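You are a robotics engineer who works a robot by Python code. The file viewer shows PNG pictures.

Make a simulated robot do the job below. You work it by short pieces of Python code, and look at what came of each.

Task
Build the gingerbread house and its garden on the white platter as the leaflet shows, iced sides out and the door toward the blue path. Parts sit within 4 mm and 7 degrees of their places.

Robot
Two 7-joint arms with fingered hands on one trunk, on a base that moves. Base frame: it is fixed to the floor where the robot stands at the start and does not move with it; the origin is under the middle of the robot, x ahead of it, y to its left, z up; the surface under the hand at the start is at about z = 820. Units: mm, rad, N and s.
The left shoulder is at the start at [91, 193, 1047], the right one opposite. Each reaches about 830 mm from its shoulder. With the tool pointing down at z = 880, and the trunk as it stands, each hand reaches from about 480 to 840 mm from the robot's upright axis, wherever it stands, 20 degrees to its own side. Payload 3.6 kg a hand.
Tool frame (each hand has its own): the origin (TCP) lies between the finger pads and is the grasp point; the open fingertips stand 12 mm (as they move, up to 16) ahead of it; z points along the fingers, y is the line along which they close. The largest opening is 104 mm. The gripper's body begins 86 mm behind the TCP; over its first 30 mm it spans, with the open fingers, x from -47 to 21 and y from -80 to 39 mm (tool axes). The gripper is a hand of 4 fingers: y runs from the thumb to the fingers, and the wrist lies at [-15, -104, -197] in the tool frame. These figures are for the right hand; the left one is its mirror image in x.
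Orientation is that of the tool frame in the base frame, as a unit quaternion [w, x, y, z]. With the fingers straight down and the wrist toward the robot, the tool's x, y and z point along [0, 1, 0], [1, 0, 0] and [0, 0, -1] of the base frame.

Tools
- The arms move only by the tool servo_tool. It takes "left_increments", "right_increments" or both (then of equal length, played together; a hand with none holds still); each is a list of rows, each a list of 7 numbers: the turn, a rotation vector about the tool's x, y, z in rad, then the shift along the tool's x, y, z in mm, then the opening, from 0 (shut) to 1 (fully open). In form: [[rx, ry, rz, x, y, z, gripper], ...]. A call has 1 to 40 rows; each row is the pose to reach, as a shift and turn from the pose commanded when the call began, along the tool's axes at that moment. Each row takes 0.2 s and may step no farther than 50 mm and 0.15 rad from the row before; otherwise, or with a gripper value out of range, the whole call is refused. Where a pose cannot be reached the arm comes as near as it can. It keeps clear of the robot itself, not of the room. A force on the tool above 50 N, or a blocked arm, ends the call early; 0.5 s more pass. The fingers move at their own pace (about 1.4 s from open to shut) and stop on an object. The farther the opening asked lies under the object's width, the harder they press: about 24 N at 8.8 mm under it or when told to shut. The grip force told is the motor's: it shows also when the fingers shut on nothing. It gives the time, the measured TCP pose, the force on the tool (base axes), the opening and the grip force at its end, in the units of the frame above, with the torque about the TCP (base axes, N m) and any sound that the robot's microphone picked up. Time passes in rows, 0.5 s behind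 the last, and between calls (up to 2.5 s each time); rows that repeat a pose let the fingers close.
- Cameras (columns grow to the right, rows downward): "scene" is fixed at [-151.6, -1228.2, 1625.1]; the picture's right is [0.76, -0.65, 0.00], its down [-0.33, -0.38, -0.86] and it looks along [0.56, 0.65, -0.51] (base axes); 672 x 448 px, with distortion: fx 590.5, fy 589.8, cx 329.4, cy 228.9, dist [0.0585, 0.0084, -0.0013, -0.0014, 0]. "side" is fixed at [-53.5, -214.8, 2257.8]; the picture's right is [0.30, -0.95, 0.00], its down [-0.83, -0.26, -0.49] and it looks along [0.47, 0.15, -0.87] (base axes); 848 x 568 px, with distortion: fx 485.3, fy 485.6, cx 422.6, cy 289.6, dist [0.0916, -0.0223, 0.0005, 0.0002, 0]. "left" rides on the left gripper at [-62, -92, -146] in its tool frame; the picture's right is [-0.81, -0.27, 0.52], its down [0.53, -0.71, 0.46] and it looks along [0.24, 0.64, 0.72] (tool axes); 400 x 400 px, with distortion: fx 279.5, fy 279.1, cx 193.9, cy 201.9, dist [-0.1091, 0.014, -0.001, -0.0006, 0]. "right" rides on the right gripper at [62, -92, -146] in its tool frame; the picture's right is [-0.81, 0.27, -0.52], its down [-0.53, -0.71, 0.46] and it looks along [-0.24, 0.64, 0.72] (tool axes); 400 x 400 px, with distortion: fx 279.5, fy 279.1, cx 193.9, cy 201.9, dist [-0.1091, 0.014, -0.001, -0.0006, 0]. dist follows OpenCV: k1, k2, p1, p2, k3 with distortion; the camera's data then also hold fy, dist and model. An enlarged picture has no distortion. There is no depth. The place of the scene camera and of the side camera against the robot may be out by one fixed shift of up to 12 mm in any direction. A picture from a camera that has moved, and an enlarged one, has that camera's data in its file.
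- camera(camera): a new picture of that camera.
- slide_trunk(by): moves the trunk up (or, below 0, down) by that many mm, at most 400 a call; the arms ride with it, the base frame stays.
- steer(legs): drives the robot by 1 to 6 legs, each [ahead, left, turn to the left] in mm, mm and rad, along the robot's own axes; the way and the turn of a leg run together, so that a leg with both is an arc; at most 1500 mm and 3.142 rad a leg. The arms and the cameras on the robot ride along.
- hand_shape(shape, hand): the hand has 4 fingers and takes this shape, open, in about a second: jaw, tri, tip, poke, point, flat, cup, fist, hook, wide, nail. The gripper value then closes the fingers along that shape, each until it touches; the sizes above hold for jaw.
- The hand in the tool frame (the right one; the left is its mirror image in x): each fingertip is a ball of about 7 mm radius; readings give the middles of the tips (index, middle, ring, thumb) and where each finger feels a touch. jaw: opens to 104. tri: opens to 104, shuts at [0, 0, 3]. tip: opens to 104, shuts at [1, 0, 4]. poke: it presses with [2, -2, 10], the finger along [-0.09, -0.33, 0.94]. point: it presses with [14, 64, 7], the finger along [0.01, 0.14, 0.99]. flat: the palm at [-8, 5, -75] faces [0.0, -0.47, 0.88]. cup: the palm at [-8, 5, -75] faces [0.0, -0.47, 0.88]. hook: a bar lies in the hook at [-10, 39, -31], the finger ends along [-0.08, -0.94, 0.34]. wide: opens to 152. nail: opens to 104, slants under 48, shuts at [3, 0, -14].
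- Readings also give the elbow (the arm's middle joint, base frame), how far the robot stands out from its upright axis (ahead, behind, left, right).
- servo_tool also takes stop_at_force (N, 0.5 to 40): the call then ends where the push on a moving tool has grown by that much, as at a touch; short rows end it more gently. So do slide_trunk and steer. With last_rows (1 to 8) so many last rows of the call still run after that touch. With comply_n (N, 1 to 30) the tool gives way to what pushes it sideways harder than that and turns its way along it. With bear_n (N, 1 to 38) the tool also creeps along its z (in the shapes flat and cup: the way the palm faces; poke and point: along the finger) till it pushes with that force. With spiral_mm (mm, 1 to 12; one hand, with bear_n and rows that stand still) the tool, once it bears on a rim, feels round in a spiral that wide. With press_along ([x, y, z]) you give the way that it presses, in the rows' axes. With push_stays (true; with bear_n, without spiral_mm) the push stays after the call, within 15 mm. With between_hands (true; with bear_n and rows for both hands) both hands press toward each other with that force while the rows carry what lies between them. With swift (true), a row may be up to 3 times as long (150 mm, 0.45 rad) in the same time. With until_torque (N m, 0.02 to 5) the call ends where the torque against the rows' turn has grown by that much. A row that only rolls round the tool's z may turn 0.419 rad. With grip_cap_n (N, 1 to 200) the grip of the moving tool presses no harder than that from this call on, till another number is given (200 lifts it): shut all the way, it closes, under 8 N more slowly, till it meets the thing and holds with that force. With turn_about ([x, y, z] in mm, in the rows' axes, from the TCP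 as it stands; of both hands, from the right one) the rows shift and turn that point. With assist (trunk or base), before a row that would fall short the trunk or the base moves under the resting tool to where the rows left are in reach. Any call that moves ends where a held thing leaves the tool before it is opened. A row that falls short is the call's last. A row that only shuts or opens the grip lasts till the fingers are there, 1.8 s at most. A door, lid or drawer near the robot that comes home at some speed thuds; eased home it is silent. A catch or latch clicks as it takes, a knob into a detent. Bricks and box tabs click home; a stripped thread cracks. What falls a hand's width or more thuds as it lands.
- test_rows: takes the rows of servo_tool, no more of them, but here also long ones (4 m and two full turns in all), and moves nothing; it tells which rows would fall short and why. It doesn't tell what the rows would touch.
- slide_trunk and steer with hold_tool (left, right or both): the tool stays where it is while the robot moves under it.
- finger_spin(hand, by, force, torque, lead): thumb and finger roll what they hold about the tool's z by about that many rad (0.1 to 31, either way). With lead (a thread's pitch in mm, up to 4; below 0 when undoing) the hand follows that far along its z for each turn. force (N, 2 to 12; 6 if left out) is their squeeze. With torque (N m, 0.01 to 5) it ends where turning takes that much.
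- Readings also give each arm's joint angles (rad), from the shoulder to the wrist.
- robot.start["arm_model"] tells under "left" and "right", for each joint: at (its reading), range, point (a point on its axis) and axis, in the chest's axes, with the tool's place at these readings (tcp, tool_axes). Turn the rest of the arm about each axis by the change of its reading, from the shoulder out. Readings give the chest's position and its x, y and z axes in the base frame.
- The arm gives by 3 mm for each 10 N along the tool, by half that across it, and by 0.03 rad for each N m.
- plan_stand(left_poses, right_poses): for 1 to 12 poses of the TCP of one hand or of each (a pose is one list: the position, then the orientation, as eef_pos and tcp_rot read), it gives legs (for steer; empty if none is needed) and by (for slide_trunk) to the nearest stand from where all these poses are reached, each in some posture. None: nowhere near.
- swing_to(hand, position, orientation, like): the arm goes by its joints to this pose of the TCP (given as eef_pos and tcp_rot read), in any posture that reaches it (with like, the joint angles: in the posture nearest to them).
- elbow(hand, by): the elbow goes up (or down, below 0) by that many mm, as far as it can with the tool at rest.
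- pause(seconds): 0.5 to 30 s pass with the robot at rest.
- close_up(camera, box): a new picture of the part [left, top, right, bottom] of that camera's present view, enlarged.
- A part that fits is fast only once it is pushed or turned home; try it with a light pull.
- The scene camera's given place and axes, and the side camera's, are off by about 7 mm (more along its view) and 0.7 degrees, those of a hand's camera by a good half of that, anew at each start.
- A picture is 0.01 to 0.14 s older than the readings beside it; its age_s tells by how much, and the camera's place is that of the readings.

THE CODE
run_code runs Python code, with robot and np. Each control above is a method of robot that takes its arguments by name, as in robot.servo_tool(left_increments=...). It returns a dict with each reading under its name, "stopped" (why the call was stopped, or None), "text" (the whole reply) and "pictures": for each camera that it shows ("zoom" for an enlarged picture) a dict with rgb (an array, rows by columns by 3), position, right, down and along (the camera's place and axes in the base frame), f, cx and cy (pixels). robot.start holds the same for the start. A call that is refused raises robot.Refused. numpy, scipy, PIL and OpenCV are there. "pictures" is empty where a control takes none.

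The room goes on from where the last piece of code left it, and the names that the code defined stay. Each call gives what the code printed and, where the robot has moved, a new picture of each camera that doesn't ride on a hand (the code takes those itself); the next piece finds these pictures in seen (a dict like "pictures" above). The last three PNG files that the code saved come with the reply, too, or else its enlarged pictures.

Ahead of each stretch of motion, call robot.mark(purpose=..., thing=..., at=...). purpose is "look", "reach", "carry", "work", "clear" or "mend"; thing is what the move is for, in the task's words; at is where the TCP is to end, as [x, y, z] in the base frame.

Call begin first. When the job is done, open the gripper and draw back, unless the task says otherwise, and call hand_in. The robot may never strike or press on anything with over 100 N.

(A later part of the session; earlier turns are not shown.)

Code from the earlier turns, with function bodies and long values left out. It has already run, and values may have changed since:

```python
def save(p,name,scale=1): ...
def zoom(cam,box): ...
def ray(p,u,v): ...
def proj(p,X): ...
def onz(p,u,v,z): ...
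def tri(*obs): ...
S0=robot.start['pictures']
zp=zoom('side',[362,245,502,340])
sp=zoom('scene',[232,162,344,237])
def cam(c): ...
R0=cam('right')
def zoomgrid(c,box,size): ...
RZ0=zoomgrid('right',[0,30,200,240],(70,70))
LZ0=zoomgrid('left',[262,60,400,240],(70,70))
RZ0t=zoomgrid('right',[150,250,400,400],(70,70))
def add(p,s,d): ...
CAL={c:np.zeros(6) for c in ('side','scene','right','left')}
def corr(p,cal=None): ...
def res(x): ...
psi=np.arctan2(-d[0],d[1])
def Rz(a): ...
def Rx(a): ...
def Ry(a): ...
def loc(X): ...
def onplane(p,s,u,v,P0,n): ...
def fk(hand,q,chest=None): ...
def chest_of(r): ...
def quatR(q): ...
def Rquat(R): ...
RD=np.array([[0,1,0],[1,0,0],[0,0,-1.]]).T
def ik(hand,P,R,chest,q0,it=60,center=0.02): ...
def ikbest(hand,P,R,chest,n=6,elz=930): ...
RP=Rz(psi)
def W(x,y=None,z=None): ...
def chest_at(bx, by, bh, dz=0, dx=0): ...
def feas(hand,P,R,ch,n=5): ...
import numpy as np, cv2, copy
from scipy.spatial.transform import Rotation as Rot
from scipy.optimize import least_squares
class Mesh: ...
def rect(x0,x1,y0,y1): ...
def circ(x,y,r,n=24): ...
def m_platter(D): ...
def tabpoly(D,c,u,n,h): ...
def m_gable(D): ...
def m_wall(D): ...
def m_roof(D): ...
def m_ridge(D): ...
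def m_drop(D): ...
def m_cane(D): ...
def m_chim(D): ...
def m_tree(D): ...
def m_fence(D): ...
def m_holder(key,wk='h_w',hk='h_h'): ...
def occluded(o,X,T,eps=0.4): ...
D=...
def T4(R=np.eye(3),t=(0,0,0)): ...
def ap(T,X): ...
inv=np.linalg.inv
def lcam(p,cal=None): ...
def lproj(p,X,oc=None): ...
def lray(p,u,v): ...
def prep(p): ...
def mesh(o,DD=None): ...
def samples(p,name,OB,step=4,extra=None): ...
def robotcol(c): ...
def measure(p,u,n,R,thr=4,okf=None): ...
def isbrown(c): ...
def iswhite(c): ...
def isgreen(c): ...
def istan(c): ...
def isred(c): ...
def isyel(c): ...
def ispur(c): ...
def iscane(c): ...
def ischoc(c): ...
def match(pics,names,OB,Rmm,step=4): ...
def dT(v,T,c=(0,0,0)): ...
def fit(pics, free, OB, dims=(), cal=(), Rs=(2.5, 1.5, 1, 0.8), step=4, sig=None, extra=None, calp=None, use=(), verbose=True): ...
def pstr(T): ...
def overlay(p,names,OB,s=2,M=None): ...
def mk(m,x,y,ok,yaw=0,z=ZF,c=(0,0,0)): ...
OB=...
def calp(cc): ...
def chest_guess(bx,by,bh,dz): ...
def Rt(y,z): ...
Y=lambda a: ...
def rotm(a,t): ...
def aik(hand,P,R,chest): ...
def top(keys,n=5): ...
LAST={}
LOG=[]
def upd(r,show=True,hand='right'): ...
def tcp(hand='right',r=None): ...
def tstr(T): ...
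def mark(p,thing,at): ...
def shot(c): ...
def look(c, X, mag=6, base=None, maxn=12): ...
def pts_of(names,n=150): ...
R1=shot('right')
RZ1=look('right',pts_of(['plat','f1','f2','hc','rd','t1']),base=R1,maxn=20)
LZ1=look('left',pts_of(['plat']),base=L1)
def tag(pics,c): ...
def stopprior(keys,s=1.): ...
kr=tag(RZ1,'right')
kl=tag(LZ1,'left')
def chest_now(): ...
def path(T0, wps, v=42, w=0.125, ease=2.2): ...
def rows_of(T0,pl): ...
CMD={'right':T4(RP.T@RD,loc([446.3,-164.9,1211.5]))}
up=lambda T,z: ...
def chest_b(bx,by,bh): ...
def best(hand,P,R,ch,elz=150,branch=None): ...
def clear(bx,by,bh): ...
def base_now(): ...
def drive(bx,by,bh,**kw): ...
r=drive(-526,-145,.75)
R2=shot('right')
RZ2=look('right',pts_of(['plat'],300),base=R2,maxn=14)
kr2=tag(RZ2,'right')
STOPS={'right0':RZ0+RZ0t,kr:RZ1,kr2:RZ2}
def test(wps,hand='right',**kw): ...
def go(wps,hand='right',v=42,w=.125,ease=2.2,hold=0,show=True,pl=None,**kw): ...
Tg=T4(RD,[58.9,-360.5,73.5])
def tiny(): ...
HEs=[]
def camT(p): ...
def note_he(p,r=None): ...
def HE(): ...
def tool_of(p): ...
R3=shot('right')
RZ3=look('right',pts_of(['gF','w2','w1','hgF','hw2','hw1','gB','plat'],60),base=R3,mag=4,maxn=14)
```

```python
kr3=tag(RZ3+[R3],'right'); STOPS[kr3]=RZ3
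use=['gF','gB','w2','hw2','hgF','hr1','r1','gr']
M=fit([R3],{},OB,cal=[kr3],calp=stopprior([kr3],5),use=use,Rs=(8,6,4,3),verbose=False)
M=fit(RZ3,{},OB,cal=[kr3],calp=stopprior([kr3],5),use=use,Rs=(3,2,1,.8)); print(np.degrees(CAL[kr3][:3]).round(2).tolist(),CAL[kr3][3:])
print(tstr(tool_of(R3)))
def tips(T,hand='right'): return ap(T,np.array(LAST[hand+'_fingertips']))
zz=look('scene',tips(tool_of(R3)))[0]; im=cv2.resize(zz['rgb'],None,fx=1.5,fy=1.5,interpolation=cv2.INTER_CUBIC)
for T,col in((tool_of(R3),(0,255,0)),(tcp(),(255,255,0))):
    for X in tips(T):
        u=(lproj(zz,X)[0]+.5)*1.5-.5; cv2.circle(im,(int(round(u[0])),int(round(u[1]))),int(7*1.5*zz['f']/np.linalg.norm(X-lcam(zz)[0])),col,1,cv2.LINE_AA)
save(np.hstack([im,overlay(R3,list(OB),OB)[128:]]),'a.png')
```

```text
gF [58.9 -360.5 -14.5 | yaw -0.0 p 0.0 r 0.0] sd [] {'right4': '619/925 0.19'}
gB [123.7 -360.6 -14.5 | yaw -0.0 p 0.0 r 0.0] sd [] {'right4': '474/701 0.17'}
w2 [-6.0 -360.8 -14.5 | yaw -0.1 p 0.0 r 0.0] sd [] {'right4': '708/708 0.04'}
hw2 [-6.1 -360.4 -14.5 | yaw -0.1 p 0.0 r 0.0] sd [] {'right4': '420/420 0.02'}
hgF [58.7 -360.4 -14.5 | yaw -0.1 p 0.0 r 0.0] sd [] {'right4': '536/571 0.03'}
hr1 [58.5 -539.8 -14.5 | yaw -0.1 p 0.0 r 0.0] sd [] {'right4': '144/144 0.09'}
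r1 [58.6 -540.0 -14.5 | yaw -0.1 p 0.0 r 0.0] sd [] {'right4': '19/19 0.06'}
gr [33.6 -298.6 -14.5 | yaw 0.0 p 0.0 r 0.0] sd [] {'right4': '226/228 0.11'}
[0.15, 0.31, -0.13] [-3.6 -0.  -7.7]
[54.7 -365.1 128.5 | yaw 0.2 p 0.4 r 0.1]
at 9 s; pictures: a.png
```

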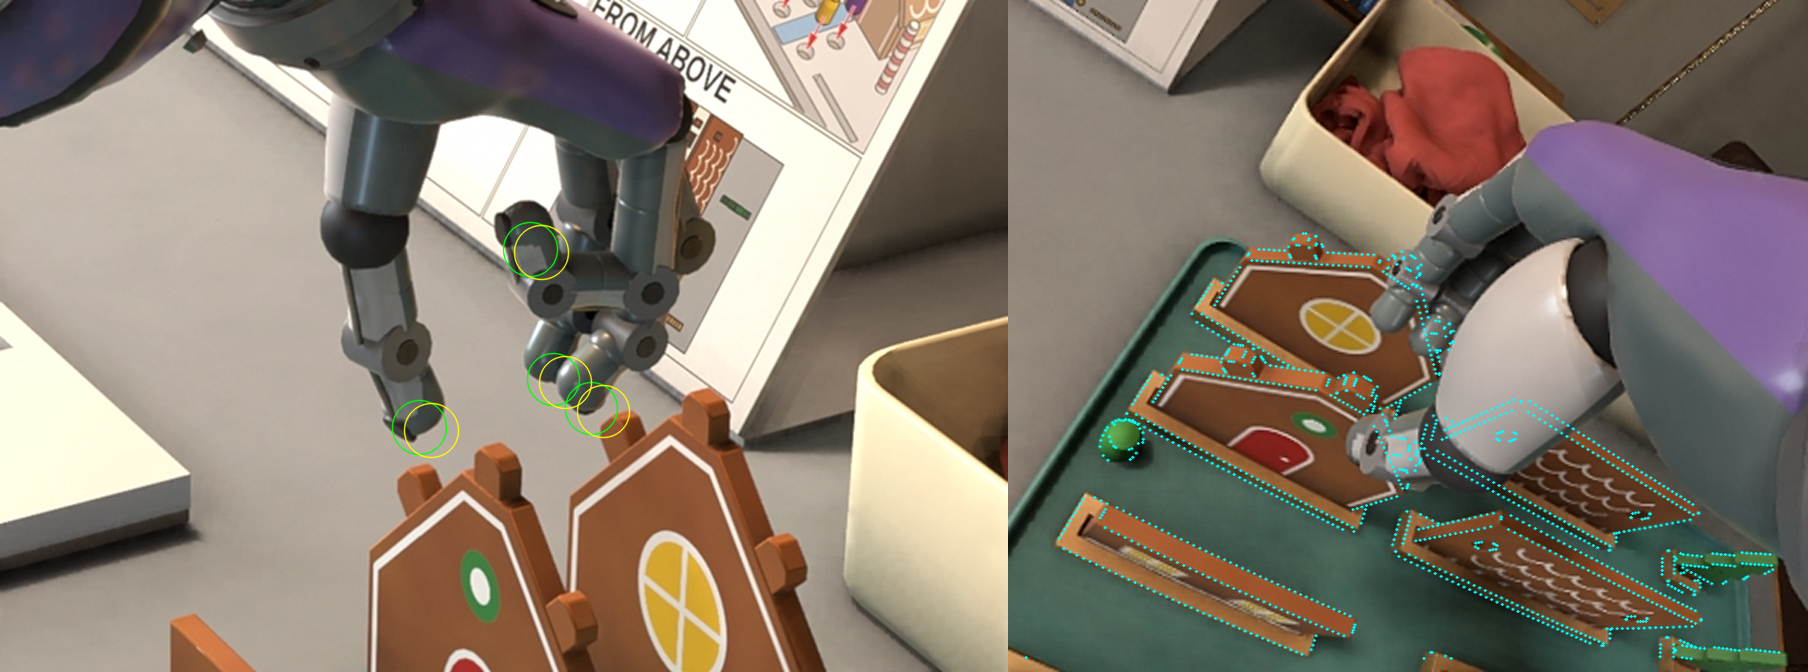

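```python
def calT(c): return T4(Rot.from_rotvec(c[:3]).as_matrix(),c[3:])
def v6(T): return np.r_[Rot.from_matrix(T[:3,:3]).as_rotvec(),T[:3,3]]
CAL['right0']=CAL['right'].copy()
def solve_world(keys):
    def f(x):
        Wd=calT(x[:6]); H=calT(x[6:12]); r=[]
        for k in keys:
            G=camT(STOPS[k][0]); V=G@calT(CAL[k]); V[:3,3]*=1+x[12]; e=v6(inv(Wd@V)@G@H); r+=list(e[:3]/.001)+list(e[3:]/.5)
        return np.r_[r,x[:3]/.005,x[3:6]/5,x[6:9]/.005,x[9:12]/[2.5,2.5,4],x[12]/.004]
    s=least_squares(f,np.zeros(13),method='lm'); print('world',np.degrees(s.x[:3]).round(2).tolist(),s.x[3:6],'he',np.degrees(s.x[6:9]).round(2).tolist(),s.x[9:12],'scale',s.x[12]); print(s.fun[:6*len(keys)].reshape(-1,6)); return s.x
x=solve_world(list(STOPS))
zz=zoom('right',[155,195,255,315]); zz['cam']=kr3
def tipview(zz,T,s=2):
    im=cv2.resize(zz['rgb'],None,fx=s,fy=s,interpolation=cv2.INTER_CUBIC)
    for X in tips(T):
        u=(lproj(zz,X)[0]+.5)*s-.5; cv2.circle(im,(int(round(u[0])),int(round(u[1]))),int(7*s*zz['f']/((X-lcam(zz)[0])@lcam(zz)[1][:,2])),(0,255,0),1,cv2.LINE_AA)
    return im
save(tipview(zz,tool_of(R3)),'a.png')
```

```text
world [0.01, 0.14, 0.04] [ 2.7 -2.4 -2.9] he [0.07, 0.36, -0.06] [ 0.   0.5 -3.2] scale 0.0057365932803367095
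[[-0.6 -2.   0.1  0.3  0.2 -0. ]
 [-0.4 -0.2 -1.5 -1.   0.3  0.5]
 [ 0.7 -0.8 -0.8  0.7 -0.6 -0.9]
 [ 0.3  2.8  2.2  0.   0.1  0.6]]
at 9 s; pictures: a.png
```

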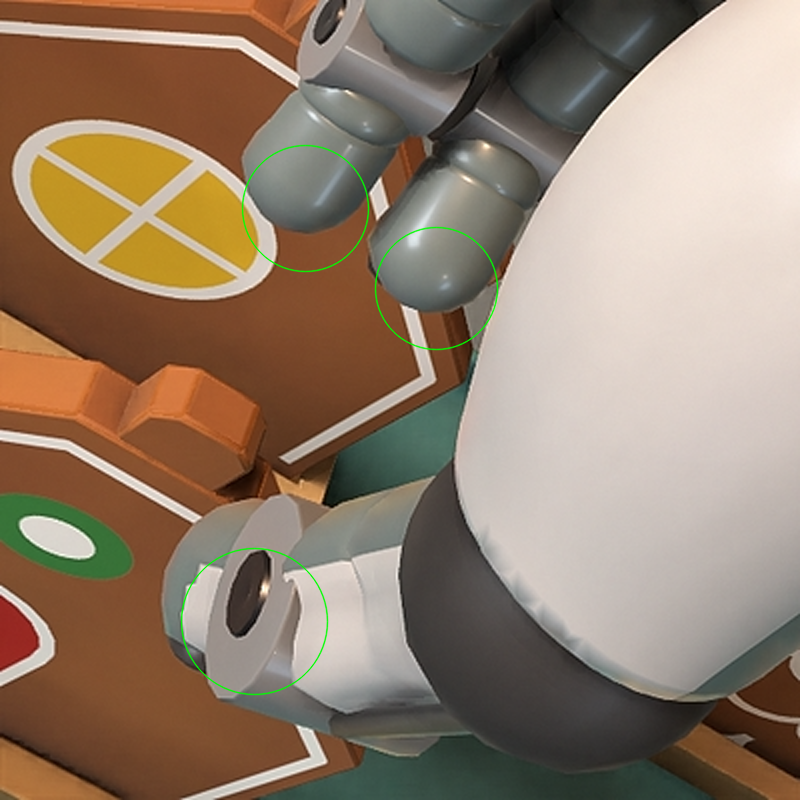

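```python
CAL['left0']=CAL['left'].copy(); STOPL={'left0':LZ0,kl:LZ1}
for p in RZ0+RZ0t: p['cam']='right0'
for p in LZ0: p['cam']='left0'
SC=1.0035
def f(x):
    Wd=calT(x[:6]); r=[]
    for ST,H in((STOPS,calT(x[6:12])),(STOPL,calT(x[12:18]))):
        for k in ST:
            G=camT(ST[k][0]); V=G@calT(CAL[k]); V[:3,3]*=SC; e=v6(inv(Wd@V)@G@H); r+=list(e[:3]/.0015)+list(e[3:]/.6)
    return np.r_[r,x[:2]/.0007,x[2]/.005,x[3:6]/6,x[6:9]/.005,x[9:12]/[2,2,4],x[12:15]/.005,x[15:18]/[2,2,4]]
s=least_squares(f,np.zeros(18),method='lm'); x=s.x
print(np.degrees(x[:3]).round(2).tolist(),x[3:6],np.degrees(x[6:9]).round(2).tolist(),x[9:12],np.degrees(x[12:15]).round(2).tolist(),x[15:18]); print(s.fun[:36].reshape(-1,6))
Wd=calT(x[:6]); Wd[:3,:3]=Rz(x[2])
for k,pl_ in list(STOPS.items())+list(STOPL.items())+[('side',[zp]),('scene',[sp])]:
    G=camT(pl_[0]); V=G@calT(CAL[k]); V[:3,3]*=SC; CAL[k]=v6(inv(G)@Wd@V)
for o in OB.values():
    T=o['T'].copy(); T[:3,3]*=SC; o['T']=Wd@T
for k in D: D[k]*=SC
CAL['right']=x[6:12].copy(); CAL['left']=x[12:18].copy()
print(tstr(tool_of(R3)),tstr(tcp()),pstr(OB['gF']['T']),pstr(OB['plat']['T']))
for c in('side','scene'): print(c,np.degrees(CAL[c][:3]).round(2).tolist(),CAL[c][3:])
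save(tipview(zz,tool_of(R3),1.5),'a.png')
```

```text
[0.01, 0.03, 0.03] [ 2.5 -2.4 -3.3] [0.14, 0.44, -0.04] [-1.4  1.3 -2.4] [0.07, -0.03, -0.2] [-0.4 -1.1 -2.9]
[[-0.5 -1.4  0.   0.1  0.4 -0.6]
 [-0.4 -0.2 -1.  -0.4 -0.1 -0.3]
 [ 0.8 -0.9 -0.2  0.8 -0.9 -0.8]
 [-0.   2.   1.2 -0.3  0.3  1.7]
 [-0.   0.5  0.1 -0.6  0.  -0.3]
 [-0.  -0.4  0.1  0.6  0.1  0.4]]
[57.2 -365.2 128.3 | yaw 0.2 p 0.3 r -0.0] [57.4 -366.5 127.5 | yaw -0.0 p 0.2 r -0.1] [61.8 -364.1 -17.8 | yaw -0.0 p 0.0 r 0.0] [2.8 -2.2 -3.4 | yaw 0.0 p 0.0 r 0.0]
side [-0.03, -0.18, -0.3] [2.  4.1 1.9]
scene [-0.09, -0.31, 0.44] [ 2.2  6.3 -6. ]
at 9 s; pictures: a.png
```

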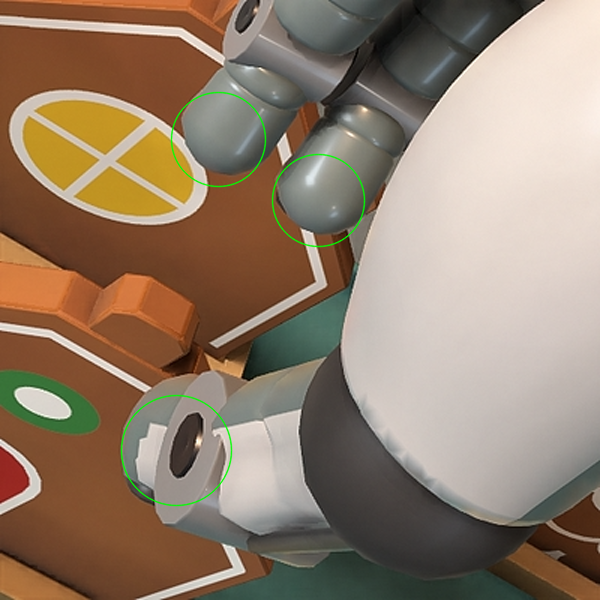

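```python
Tp=OB['plat']['T'].copy(); HC=W(Tp[:3,3]); psi+=np.arctan2(Tp[1,0],Tp[0,0]); RP=Rz(psi)
for o in OB.values(): o['T']=inv(Tp)@o['T']
ZF=OB['gF']['T'][2,3]; print(HC,np.degrees(psi),ZF,pstr(OB['gF']['T']))
CMD['right']=tool_of(R3); print(tstr(CMD['right']))
Tg=OB['gF']['T']@T4(RD,[-.6,0,88])
def gw(mm): return mm/104
go([(up(Tg,35),gw(28)),(Tg,gw(24))],v=25)
r=go([(Tg,0)],grip_cap_n=10); print(r['text'][r['text'].find('right_grip_force'):r['text'].find('right_elbow')])
def handmask(p):
    # capsules of thumb, fingers and body, in local axes
    T=tool_of(p); t=np.array(LAST['right_fingertips']); th=t[3]
    cs=[(th,th+[0,-8,-22],9.5),(th+[0,-8,-22],[-3,-38,-50],12),([-3,-38,-50],[-5,-42,-95],19),([-12,-35,-115],[-12,10,-105],33)]
    for k in(0,1): cs+=[(t[k],t[k]+[0,14,-16],8.5),(t[k]+[0,14,-16],[t[k][0]+2,42,-40],10),([t[k][0]+2,42,-40],[t[k][0]+2,30,-90],11)]
    return [(ap(T,np.array(a,float)),ap(T,np.array(b,float)),r) for a,b,r in cs]
R4=shot('right'); note_he(R4); R4['caps']=handmask(R4); print(tstr(tool_of(R4)))
save(overlay(R4,list(OB),OB),'a.png')
```

```text
[744.6 -10.1 841.1] -13.43657175948591 -14.465258595157273 [58.7 -362.0 -14.5 | yaw -0.1 p 0.0 r 0.0]
[54.1 -363.0 131.6 | yaw 0.2 p 0.3 r -0.0]
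t=10.1  [57.4 -361.8 75.2 | yaw 0.0 p 0.1 r -0.1] F [ 0.5 -1.3  0.4] M [0.02, 0.01, -0.02] w 23.7 gf 0.1
t=11.6  [57.3 -361.6 75.6 | yaw -0.0 p 0.1 r -0.1] F [1.1 1.4 0.6] M [0.05, -0.02, -0.07] w 0.2 gf 10.2
right_grip_force: 10.2
right_shape: tri
right_fingertips: [[8.3, 5.1, 5.1], [-8.1, 5.7, 3.5], [-25.8, -7.6, -57.6], [-0.3, -13.4, 1.9]]
right_touch: [[7.0, -0.4, 4.7], [-9.2, 0.0, 3.2], -, [-0.2, -7.7, 2.7]]
right_joint angles: [1.925, 2.126, -1.876, 2.108, -2.325, 0.836, -2.068]

[57.5 -361.0 75.4 | yaw -0.0 p 0.1 r -0.1]
at 12 s; pictures: scene, side, a.png
```

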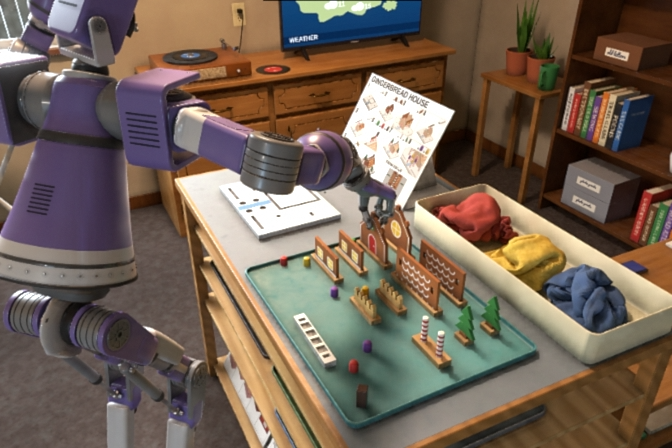

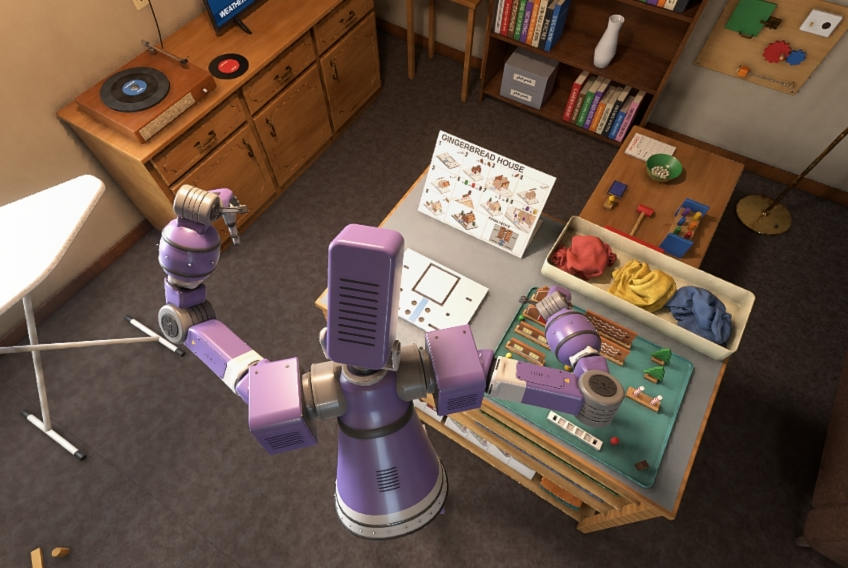

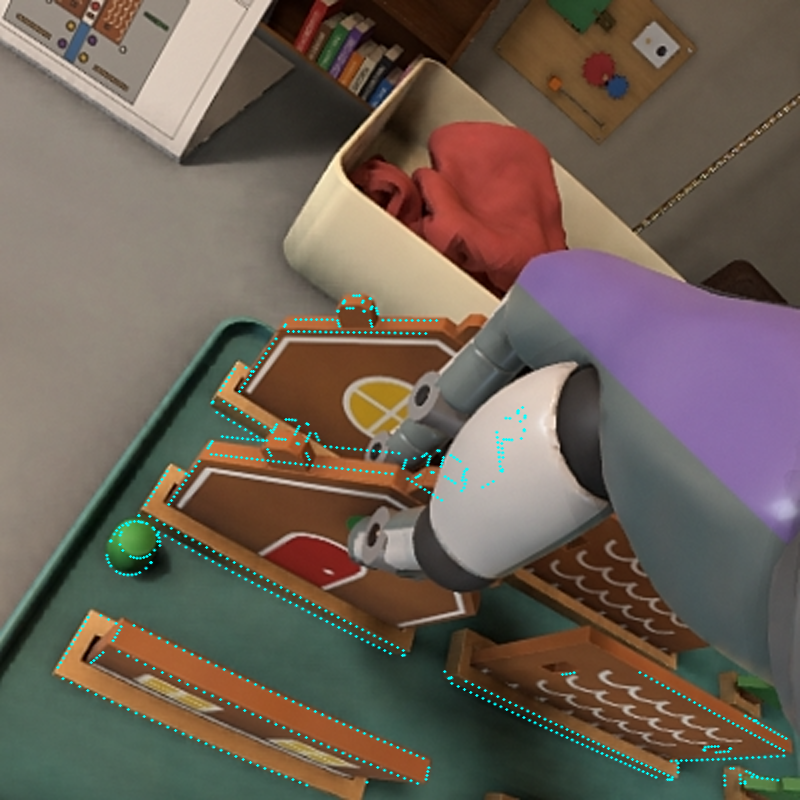

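```python
def meas(static,moving,sig=None,mag=4,fixed=('scene',),Rs=(3,2,1.2,.8),coarse=None,dims=(),focus=None,verbose=True,maxn=12):
    b=shot('right'); note_he(b); caps=handmask(b)
    X=np.concatenate([pts_of(moving,80)] if moving else [np.zeros((0,3))]); Xs=pts_of(static,120)
    cen=X.mean(0) if moving else tool_of(b)[:3,3]
    if focus is not None: cen=np.array(focus)
    Xs=Xs[np.linalg.norm((Xs-cen)[:,:2],axis=1)<170]; XX=np.concatenate([X,Xs]); o=lcam(b)[0]; k=np.ones(len(XX),bool)
    for a,b2,r in caps:
        for c in np.linspace(a,b2,4):
            d=XX-o; Ld=np.linalg.norm(d,axis=1); s=(d@(c-o))/Ld; k&=~((np.linalg.norm(c-o)**2-s**2<r*r)&(s<Ld))
    H=look('right',XX[k],base=b,mag=mag,maxn=maxn); key=tag(H+[b],'right'); F=[]
    for c in fixed:
        if moving: F+=look(c,X,base=S0[c],maxn=2)
    for p in H+F+[b]: p['caps']=caps
    fit(H,{},OB,cal=[key],calp=stopprior([key],2),use=static,Rs=(2.5,1.5,.8),verbose=False,step=8)
    if moving:
        fr={n:(sig or [4,4,4,.06,.06,.06]) for n in moving}
        if coarse: fit([b]+F,fr,OB,Rs=coarse,verbose=False)
        fit(H+F,fr,OB,Rs=Rs,dims=dims,verbose=verbose,step=5)
    T=tool_of(b); CMD['right']=T; MS.update(b=b,H=H,F=F,key=key,T=T,names=list(static)+list(moving))
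    if verbose: print('tool',tstr(T),'camoff',(CAL[key]-CAL['right'])[3:],np.degrees((CAL[key]-CAL['right'])[:3]).round(2).tolist())
    return T
MS={}
def show(X=None,name='a.png',r=45,fix=True):
    ims=[overlay(MS['b'],MS['names'],OB,1.68)] if X is None else []
    if X is not None:
        u=lproj(MS['b'],X)[0]; u=np.clip(u,r,400-r); z=zoom('right',[int(u[0]-r),int(u[1]-r),int(u[0]+r),int(u[1]+r)]); z['cam']=MS['key']; z['caps']=MS['b']['caps']; ims.append(overlay(z,MS['names'],OB,1.68))
    if fix and MS['F']: ims.append(overlay(MS['F'][0],MS['names'],OB,672/MS['F'][0]['rgb'].shape[0]))
    save(np.hstack(ims),name)
OB['gF']['T']=OB['gF']['T']@T4(Ry(-np.radians(3)))
T=meas(['w2','hw2','hgF','gr','hgB'],['gF'],coarse=(4,3))
GR=inv(T)@OB['gF']['T']; print('in hand',GR[:3,3])
def target(nm,Tp): return Tp@inv(GR)
PG=T4(np.eye(3),[-D['p_gx'],0,0])
mark('carry','front gable with the door',target('gF',PG@T4(np.eye(3),[0,0,-11]))[:3,3])
Th=target('gF',up(PG,8))
go([(up(T,25),0),(T4(Th[:3,:3],up(T,75)[:3,3]+[-10,30,0]),0),(T4(Th[:3,:3],Th[:3,3]+[10,-70,50]),0),(Th,0)],v=40)
print(LAST['right_fingertips'],LAST['right_joint angles'])
OB['gF']['T']=tool_of(shot('right'))@GR
T=meas(['plat'],['gF'],dims=['g_b'],coarse=(4,3)); print(D['g_b'],(inv(T)@OB['gF']['T'])[:3,3]); show()
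```

```text
gF [58.7 -362.2 -14.4 | yaw 0.2 p -2.8 r -0.1] sd [0.06, 0.04, 0.12, 0.05, 0.07, 0.06] {'right5': '676/745 0.07', 'scene': '191/213 0.10'}
tool [57.0 -361.3 74.8 | yaw -0.1 p 0.1 r -0.1] camoff [-0.5  0.7  0.2] [0.0, 0.06, -0.0]
in hand [-0.7  1.9 89.2]
t=14.7  [-54.6 0.0 94.8 | yaw -0.5 p 2.5 r -0.1] F [ 0.6 -0.5 -1.3] M [-0.02, -0.0, -0.03] w 0.8 gf 10.1
[[9.0, 2.9, 4.1], [-8.1, 5.7, 3.5], [-25.6, -4.7, -66.0], [-0.3, -13.4, 1.9]] [1.831, 0.962, -1.662, 2.243, -2.314, 1.744, -1.094]
gF [-55.3 1.4 5.5 | yaw 0.7 p -1.4 r 0.4] sd [0.09, 0.04, 0.2, 0.07, 0.11, 0.1] {'right6': '403/882 0.21', 'scene': '122/228 0.38'}
tool [-55.4 1.1 94.8 | yaw -0.5 p 2.5 r -0.1] camoff [ 0.3  0.2 -0.2] [0.0, 0.16, -0.06]
-1.8542567905018141 [ 0.6  4.  89.2]
at 15 s; pictures: scene, side, a.png
```

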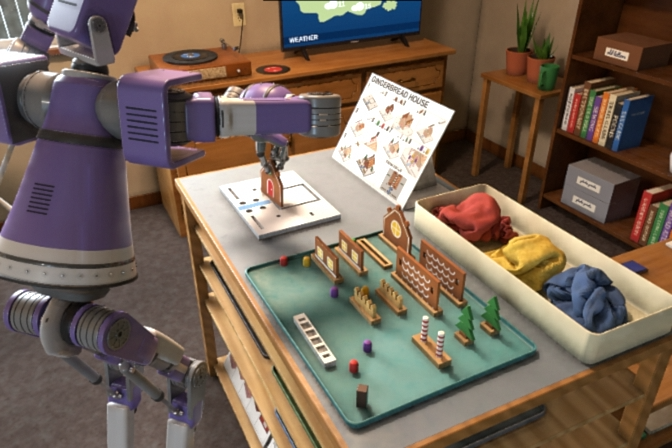

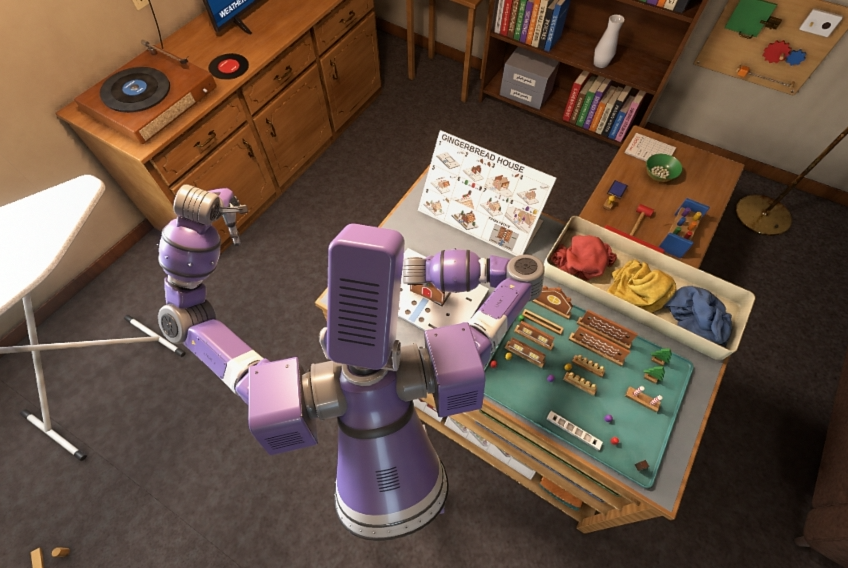

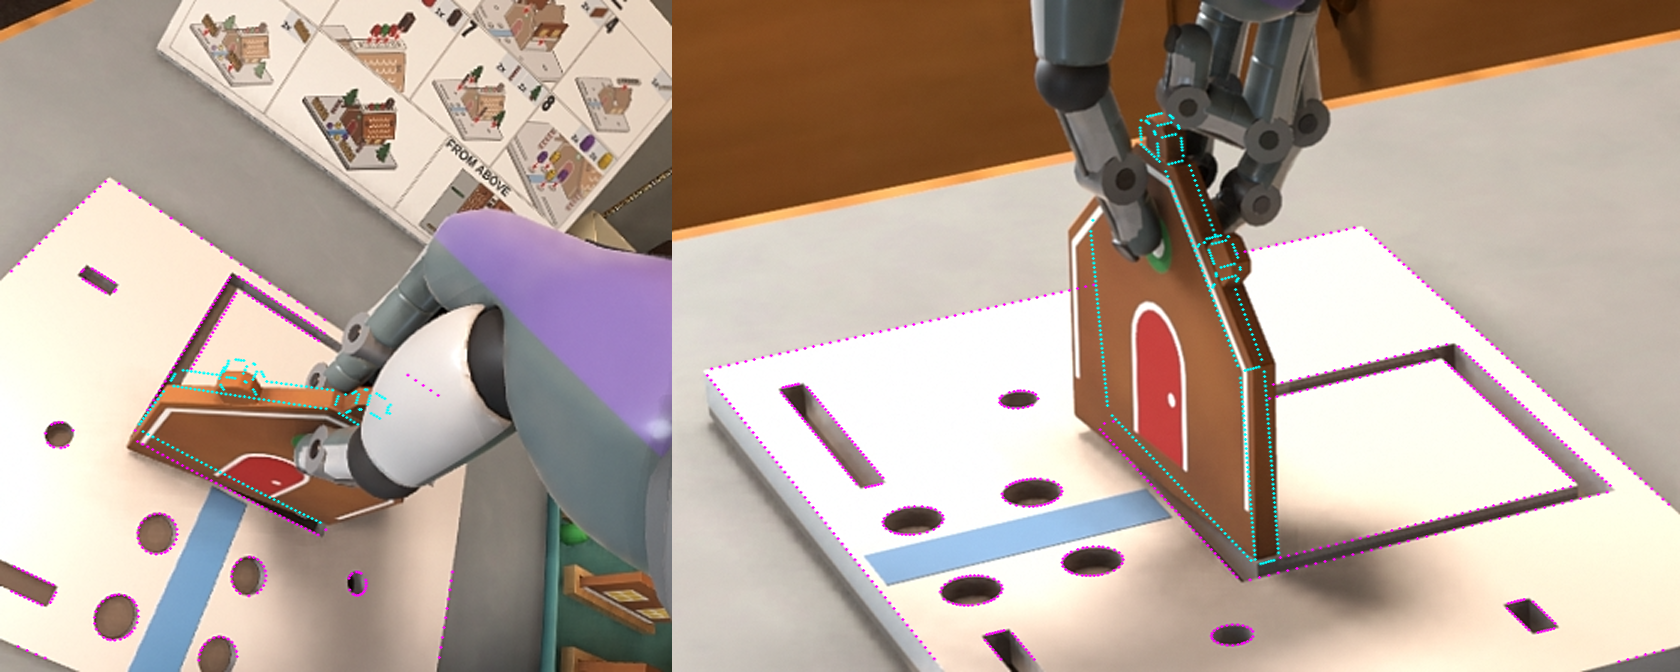

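```python
D['g_b']=0
def score(pics,nm,Rmm=1.2):
    M=match(pics,[nm],OB,Rmm,6); s=0;tot=0
    for q in M:
        sg=mesh(OB[nm]).seg[q['I']]; X=ap(OB[nm]['T'],sg[:,0]*(1-q['t'])+sg[:,1]*q['t']); e=np.sum((lproj(q['p'],X)-q['m'])*q['n'],1)/q['ppm']; s+=np.sum(q['w']*np.exp(-(e/.4)**2)); tot+=q['tot']
    return s/max(tot,1)
def multistart(nm,starts,sig=(4,4,4,.1,.1,.1)):
    out=[]
    for T0 in starts:
        OB[nm]['T']=T0
        try:
            fit([MS['b']]+MS['F'],{nm:list(sig)},OB,Rs=(4,3,2),verbose=False,step=6); fit(MS['H']+MS['F'],{nm:list(sig)},OB,Rs=(2,1.2),verbose=False,step=10)
            out.append((score(MS['H']+MS['F'],nm),OB[nm]['T']))
        except Exception as e: print(e)
    out.sort(key=lambda o:-o[0]); print([round(float(o[0]),2) for o in out]); OB[nm]['T']=out[0][1]
    fit(MS['H']+MS['F'],{nm:list(sig)},OB,Rs=(1.2,.8),step=5)
T=MS['T']
multistart('gF',[T@T4(Rz(np.radians(a))@Rx(np.radians(b)))@GR for a in(-5,-8) for b in(-2,1)])
fit(MS['H']+MS['F'],{'gF':[2,2,2,.05,.05,.05]},OB,Rs=(2,1.2,.8),dims=['g_b']); print(D['g_b'])
show(ap(OB['gF']['T'],[0,45,10]),r=60)
```

```text
[0.69, 0.69, 0.69, 0.44]
gF [-61.5 0.6 5.7 | yaw 6.5 p 2.4 r 0.2] sd [0.06, 0.04, 0.13, 0.05, 0.03, 0.05] {'right6': '842/970 0.07', 'scene': '204/234 0.13'}
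gF [-61.6 0.6 5.6 | yaw 6.5 p 2.5 r 0.2] sd [0.05, 0.03, 0.12, 0.05, 0.06, 0.04] {'right6': '929/1091 0.07', 'scene': '257/293 0.14'}
0.3247429473120502
at 15 s; pictures: a.png
```

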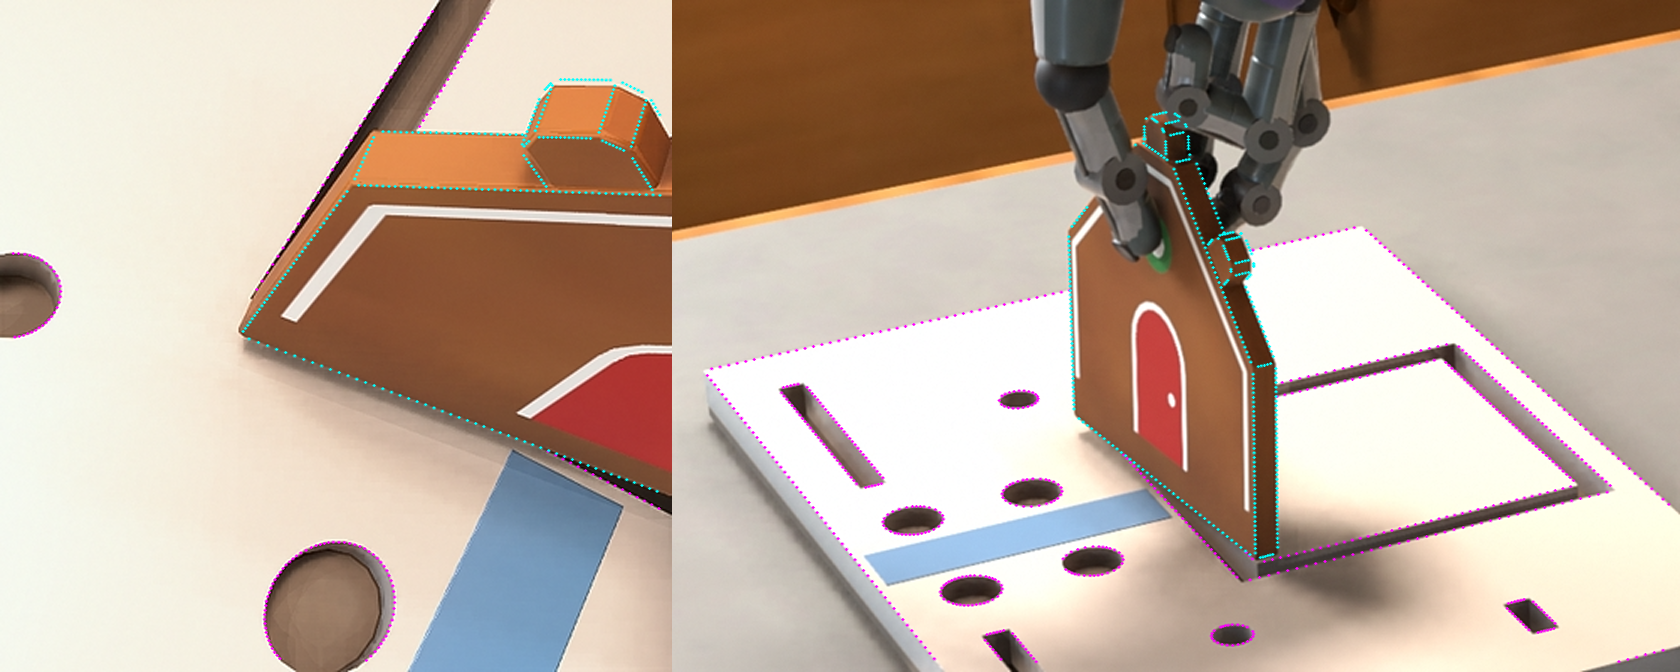

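```python
def regrip(nm):
    global GR
    GR=inv(MS['T'])@OB[nm]['T']; CMD['right']=MS['T']; return GR
def predict(nm): OB[nm]['T']=CMD['right']@GR
regrip('gF')
go([(target('gF',up(PG,2.5)),0)],v=10,w=.05); print(LAST['right_fingertips']); predict('gF')
T=meas(['plat'],['gF'],coarse=(3,2)); print(pstr(PG)); tiny()
```

```text
t=15.8  [-57.6 2.3 95.2 | yaw -6.8 p 0.3 r -0.1] F [-0.2 -0.8 -0.4] M [0.0, 0.0, -0.01] w 0.0 gf 9.5
[[8.1, 4.1, 5.0], [-8.1, 5.7, 3.5], [-25.6, -4.7, -66.0], [-0.3, -13.4, 1.9]]
gF [-60.6 -1.3 5.8 | yaw -1.6 p -1.3 r -0.2] sd [0.07, 0.05, 0.15, 0.06, 0.04, 0.06] {'right7': '569/1067 0.14', 'scene': '188/227 0.34'}
tool [-58.1 2.5 93.8 | yaw -6.5 p 0.2 r -0.2] camoff [ 0.1  1.  -0.5] [0.11, 0.01, -0.28]
[-60.0 0.0 0.0 | yaw 0.0 p 0.0 r 0.0]
at 16 s; pictures: scene, side, n.png
```

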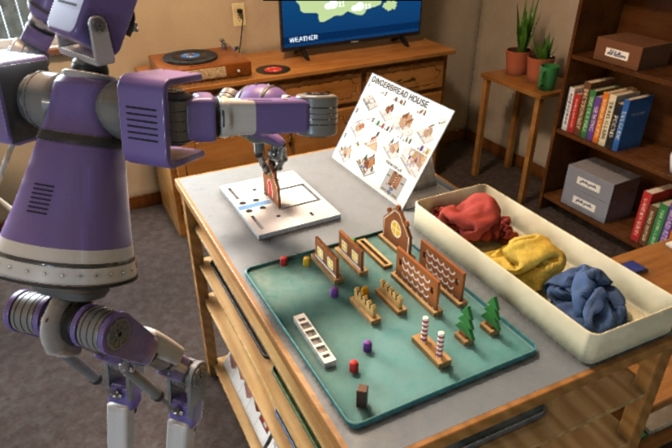

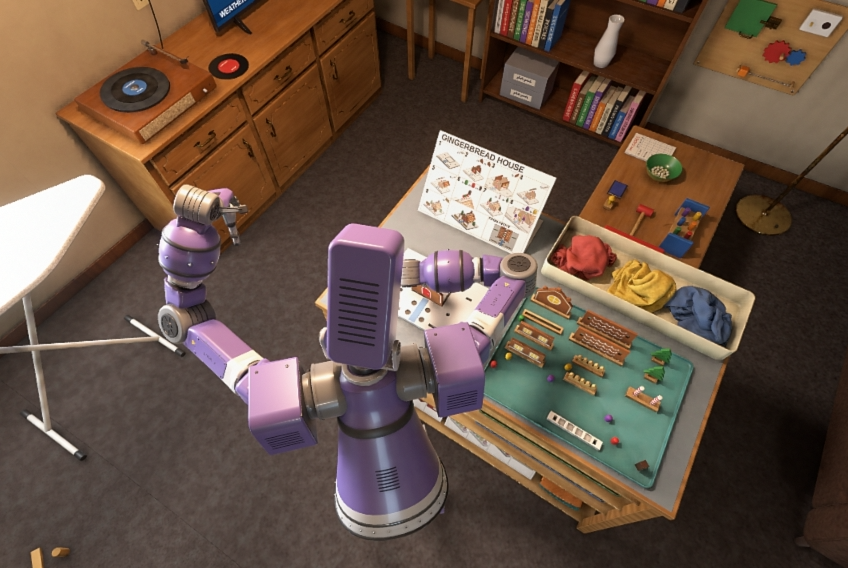

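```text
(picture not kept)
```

```python
T=MS['T']
multistart('gF',[T@T4(Rz(np.radians(a))@Rx(np.radians(b)))@GR for a in(2,5) for b in(-2,2)])
print(robot.camera(camera='right')['text'][:300])
show(ap(OB['gF']['T'],[0,0,70]),r=80)
```

```text
[0.68, 0.68, 0.56, 0.34]
gF [-59.9 1.4 4.0 | yaw -1.8 p -0.3 r -0.6] sd [0.06, 0.04, 0.14, 0.05, 0.03, 0.04] {'right7': '995/1136 0.08', 'scene': '197/224 0.17'}
taken
at 16 s; pictures: a.png
```

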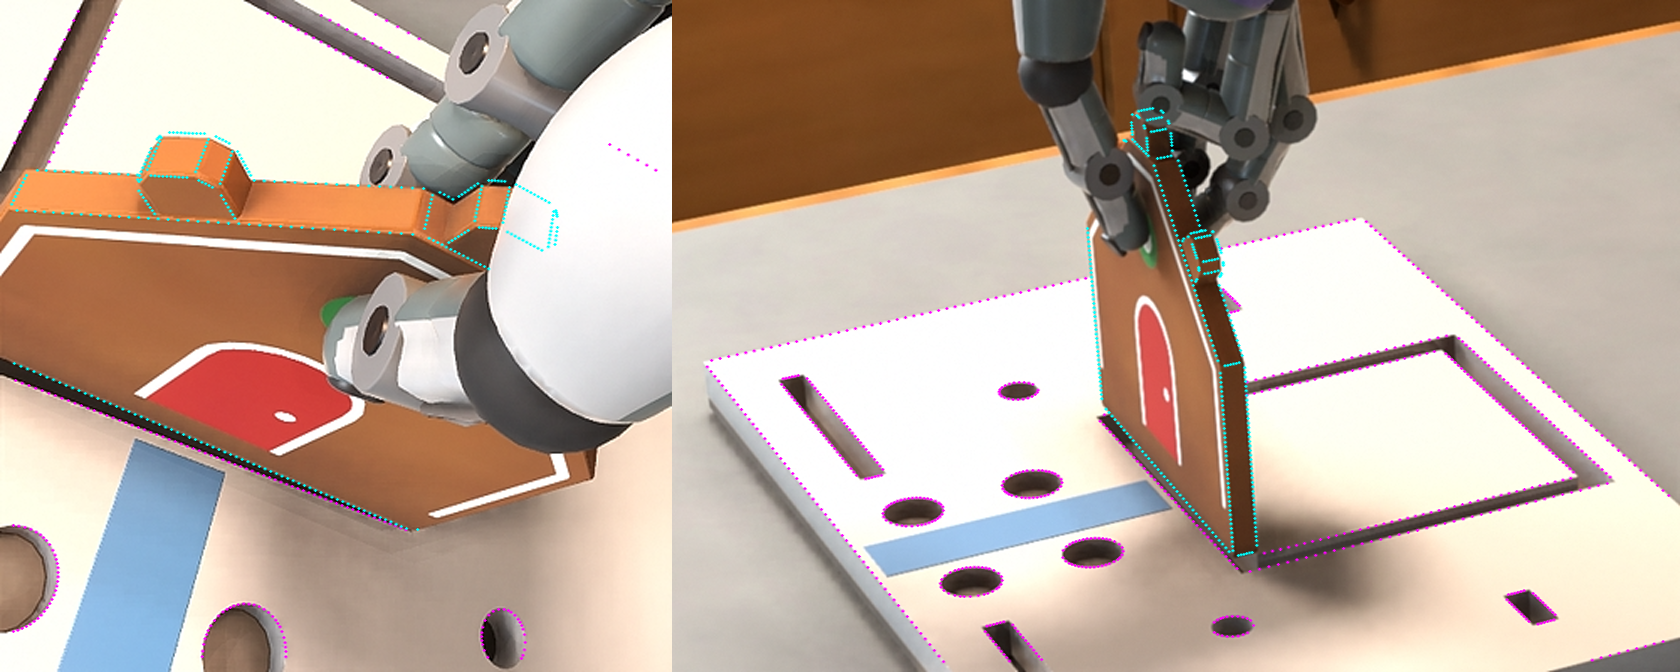

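```python
print('was cmd',tstr(target('gF',up(PG,2.5))))
regrip('gF'); Tc=target('gF',up(PG,2)); print('cmd',tstr(Tc))
go([(Tc,0)],v=10,w=.05); print(LAST['right_fingertips'],LAST['chest position'],LAST['right_joint angles']); predict('gF')
T=meas(['plat'],['gF'],coarse=(4,3,2)); print(pstr(inv(GR)@inv(T)@OB['gF']['T'])); tiny()
```

```text
was cmd [-57.8 0.2 91.9 | yaw -7.0 p -0.1 r -0.1]
cmd [-57.8 0.2 91.8 | yaw -4.7 p 0.6 r 0.4]
t=16.4  [-57.1 -1.1 92.0 | yaw -5.3 p 0.7 r 0.4] F [-0.4 -0.7 -0.7] M [-0.0, 0.02, 0.01] w 0.0 gf 9.8
[[8.1, 4.1, 5.0], [-8.1, 5.7, 3.5], [-25.6, -4.7, -66.0], [-0.3, -13.4, 1.9]] [233.1, -6.1, 1220.1] [1.813, 0.929, -1.663, 2.246, -2.332, 1.815, -0.991]
gF [-60.0 -1.1 2.6 | yaw -0.7 p -0.1 r -0.2] sd [0.07, 0.03, 0.15, 0.05, 0.03, 0.04] {'right8': '881/970 0.05', 'scene': '200/223 0.19'}
tool [-57.8 -0.6 92.5 | yaw -5.3 p 0.5 r 0.3] camoff [-0.8  0.1  0.3] [0.02, 0.23, 0.14]
[0.0 -0.1 -0.1 | yaw -0.0 p -0.0 r -0.1]
at 16 s; pictures: scene, side, n.png
```

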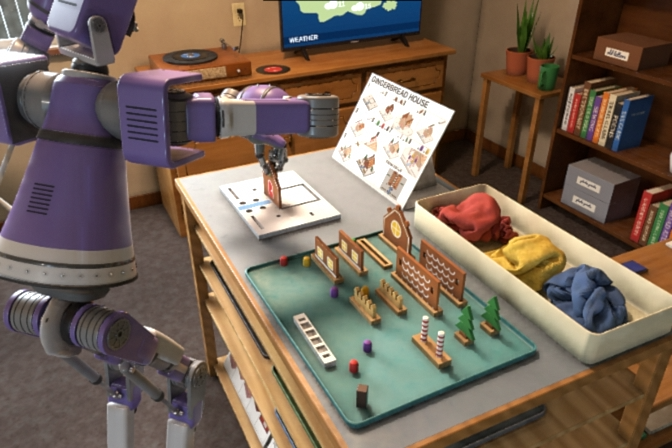

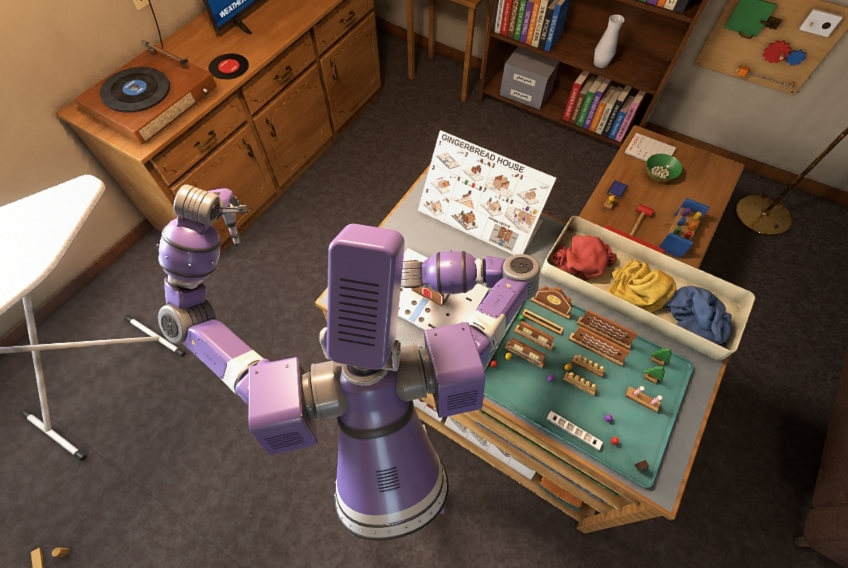

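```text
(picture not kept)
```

```python
def insert(nm,Tpl,z0,z1,step=1.6,F=3.5,axis=(0,0,1),g=0,**kw):
    a=np.array(axis,float); pl=[(target(nm,T4(np.eye(3),a*z)@Tpl),g) for z in np.r_[z0,np.arange(z0-step/2,z1,-step),z1]]
    r=go(None,pl=pl,stop_at_force=F,**kw)
    b=shot('right'); T=tool_of(dict(b,cam='right'))@T4(); off=MS['T']@inv(tool_of(dict(MS['b'],cam='right'))); CMD['right']=off@T; predict(nm); print('part (pred)',pstr(OB[nm]['T']))
    return r
regrip('gF'); r=insert('gF',PG,1.5,-13)
T=meas(['plat'],['gF'],coarse=(3,2)); print(LAST['right_fingertips']); show(ap(OB['gF']['T'],[0,45,10]),r=45)
```

```text
t=17.9 STOP:stopped in row 5 (right hand): the force on the tool changed by as much as was asked; the commanded pose now lies on the row's line, as far along as the tool got [-56.2 -0.6 89.9 | yaw -4.4 p 0.4 r 0.6] F [-0.1 -0.2  0.7] M [0.0, -0.01, -0.01] w 0.0 gf 10.1
clock: 17.9
left_eef_pos: [530.5, 470.3, 1244.5]
left_tcp_rot: [0.0, 0.501, 0.866, -0.002]
left_contact_force: [0.4, -0.1, 0.0]
left_ft_torque: [0.01, -0.04, 0.01]
left_gripper_width: 103.8
left_grip_force: 0.1
left_shape: jaw
left_fingertips: [[-6.2, 57.4, 3.0], [11.0, 59.7, 4.3], [28.2, 60.5, -0.1], [-0.1, -58.2, 1.9]]
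left_joint angles: [1.873, 0.737, -0.545, 1.672, 1.023, -2.011, 0.522]
left_e
part (pred) [-59.1 -0.1 -0.0 | yaw 0.0 p -0.2 r 0.2]
gF [-59.2 -0.8 0.3 | yaw 0.2 p -0.3 r -0.1] sd [0.06, 0.03, 0.15, 0.05, 0.03, 0.05] {'right9': '750/854 0.06', 'scene': '198/226 0.15'}
tool [-57.0 -0.8 89.7 | yaw -4.4 p 0.5 r 0.6] camoff [-0.3  0.3  0.6] [0.03, 0.15, -0.07]
[[8.9, 4.8, 5.3], [-8.1, 5.7, 3.5], [-25.6, -4.7, -66.0], [0.5, -12.8, 4.2]]
at 18 s; pictures: scene, side, a.png
```

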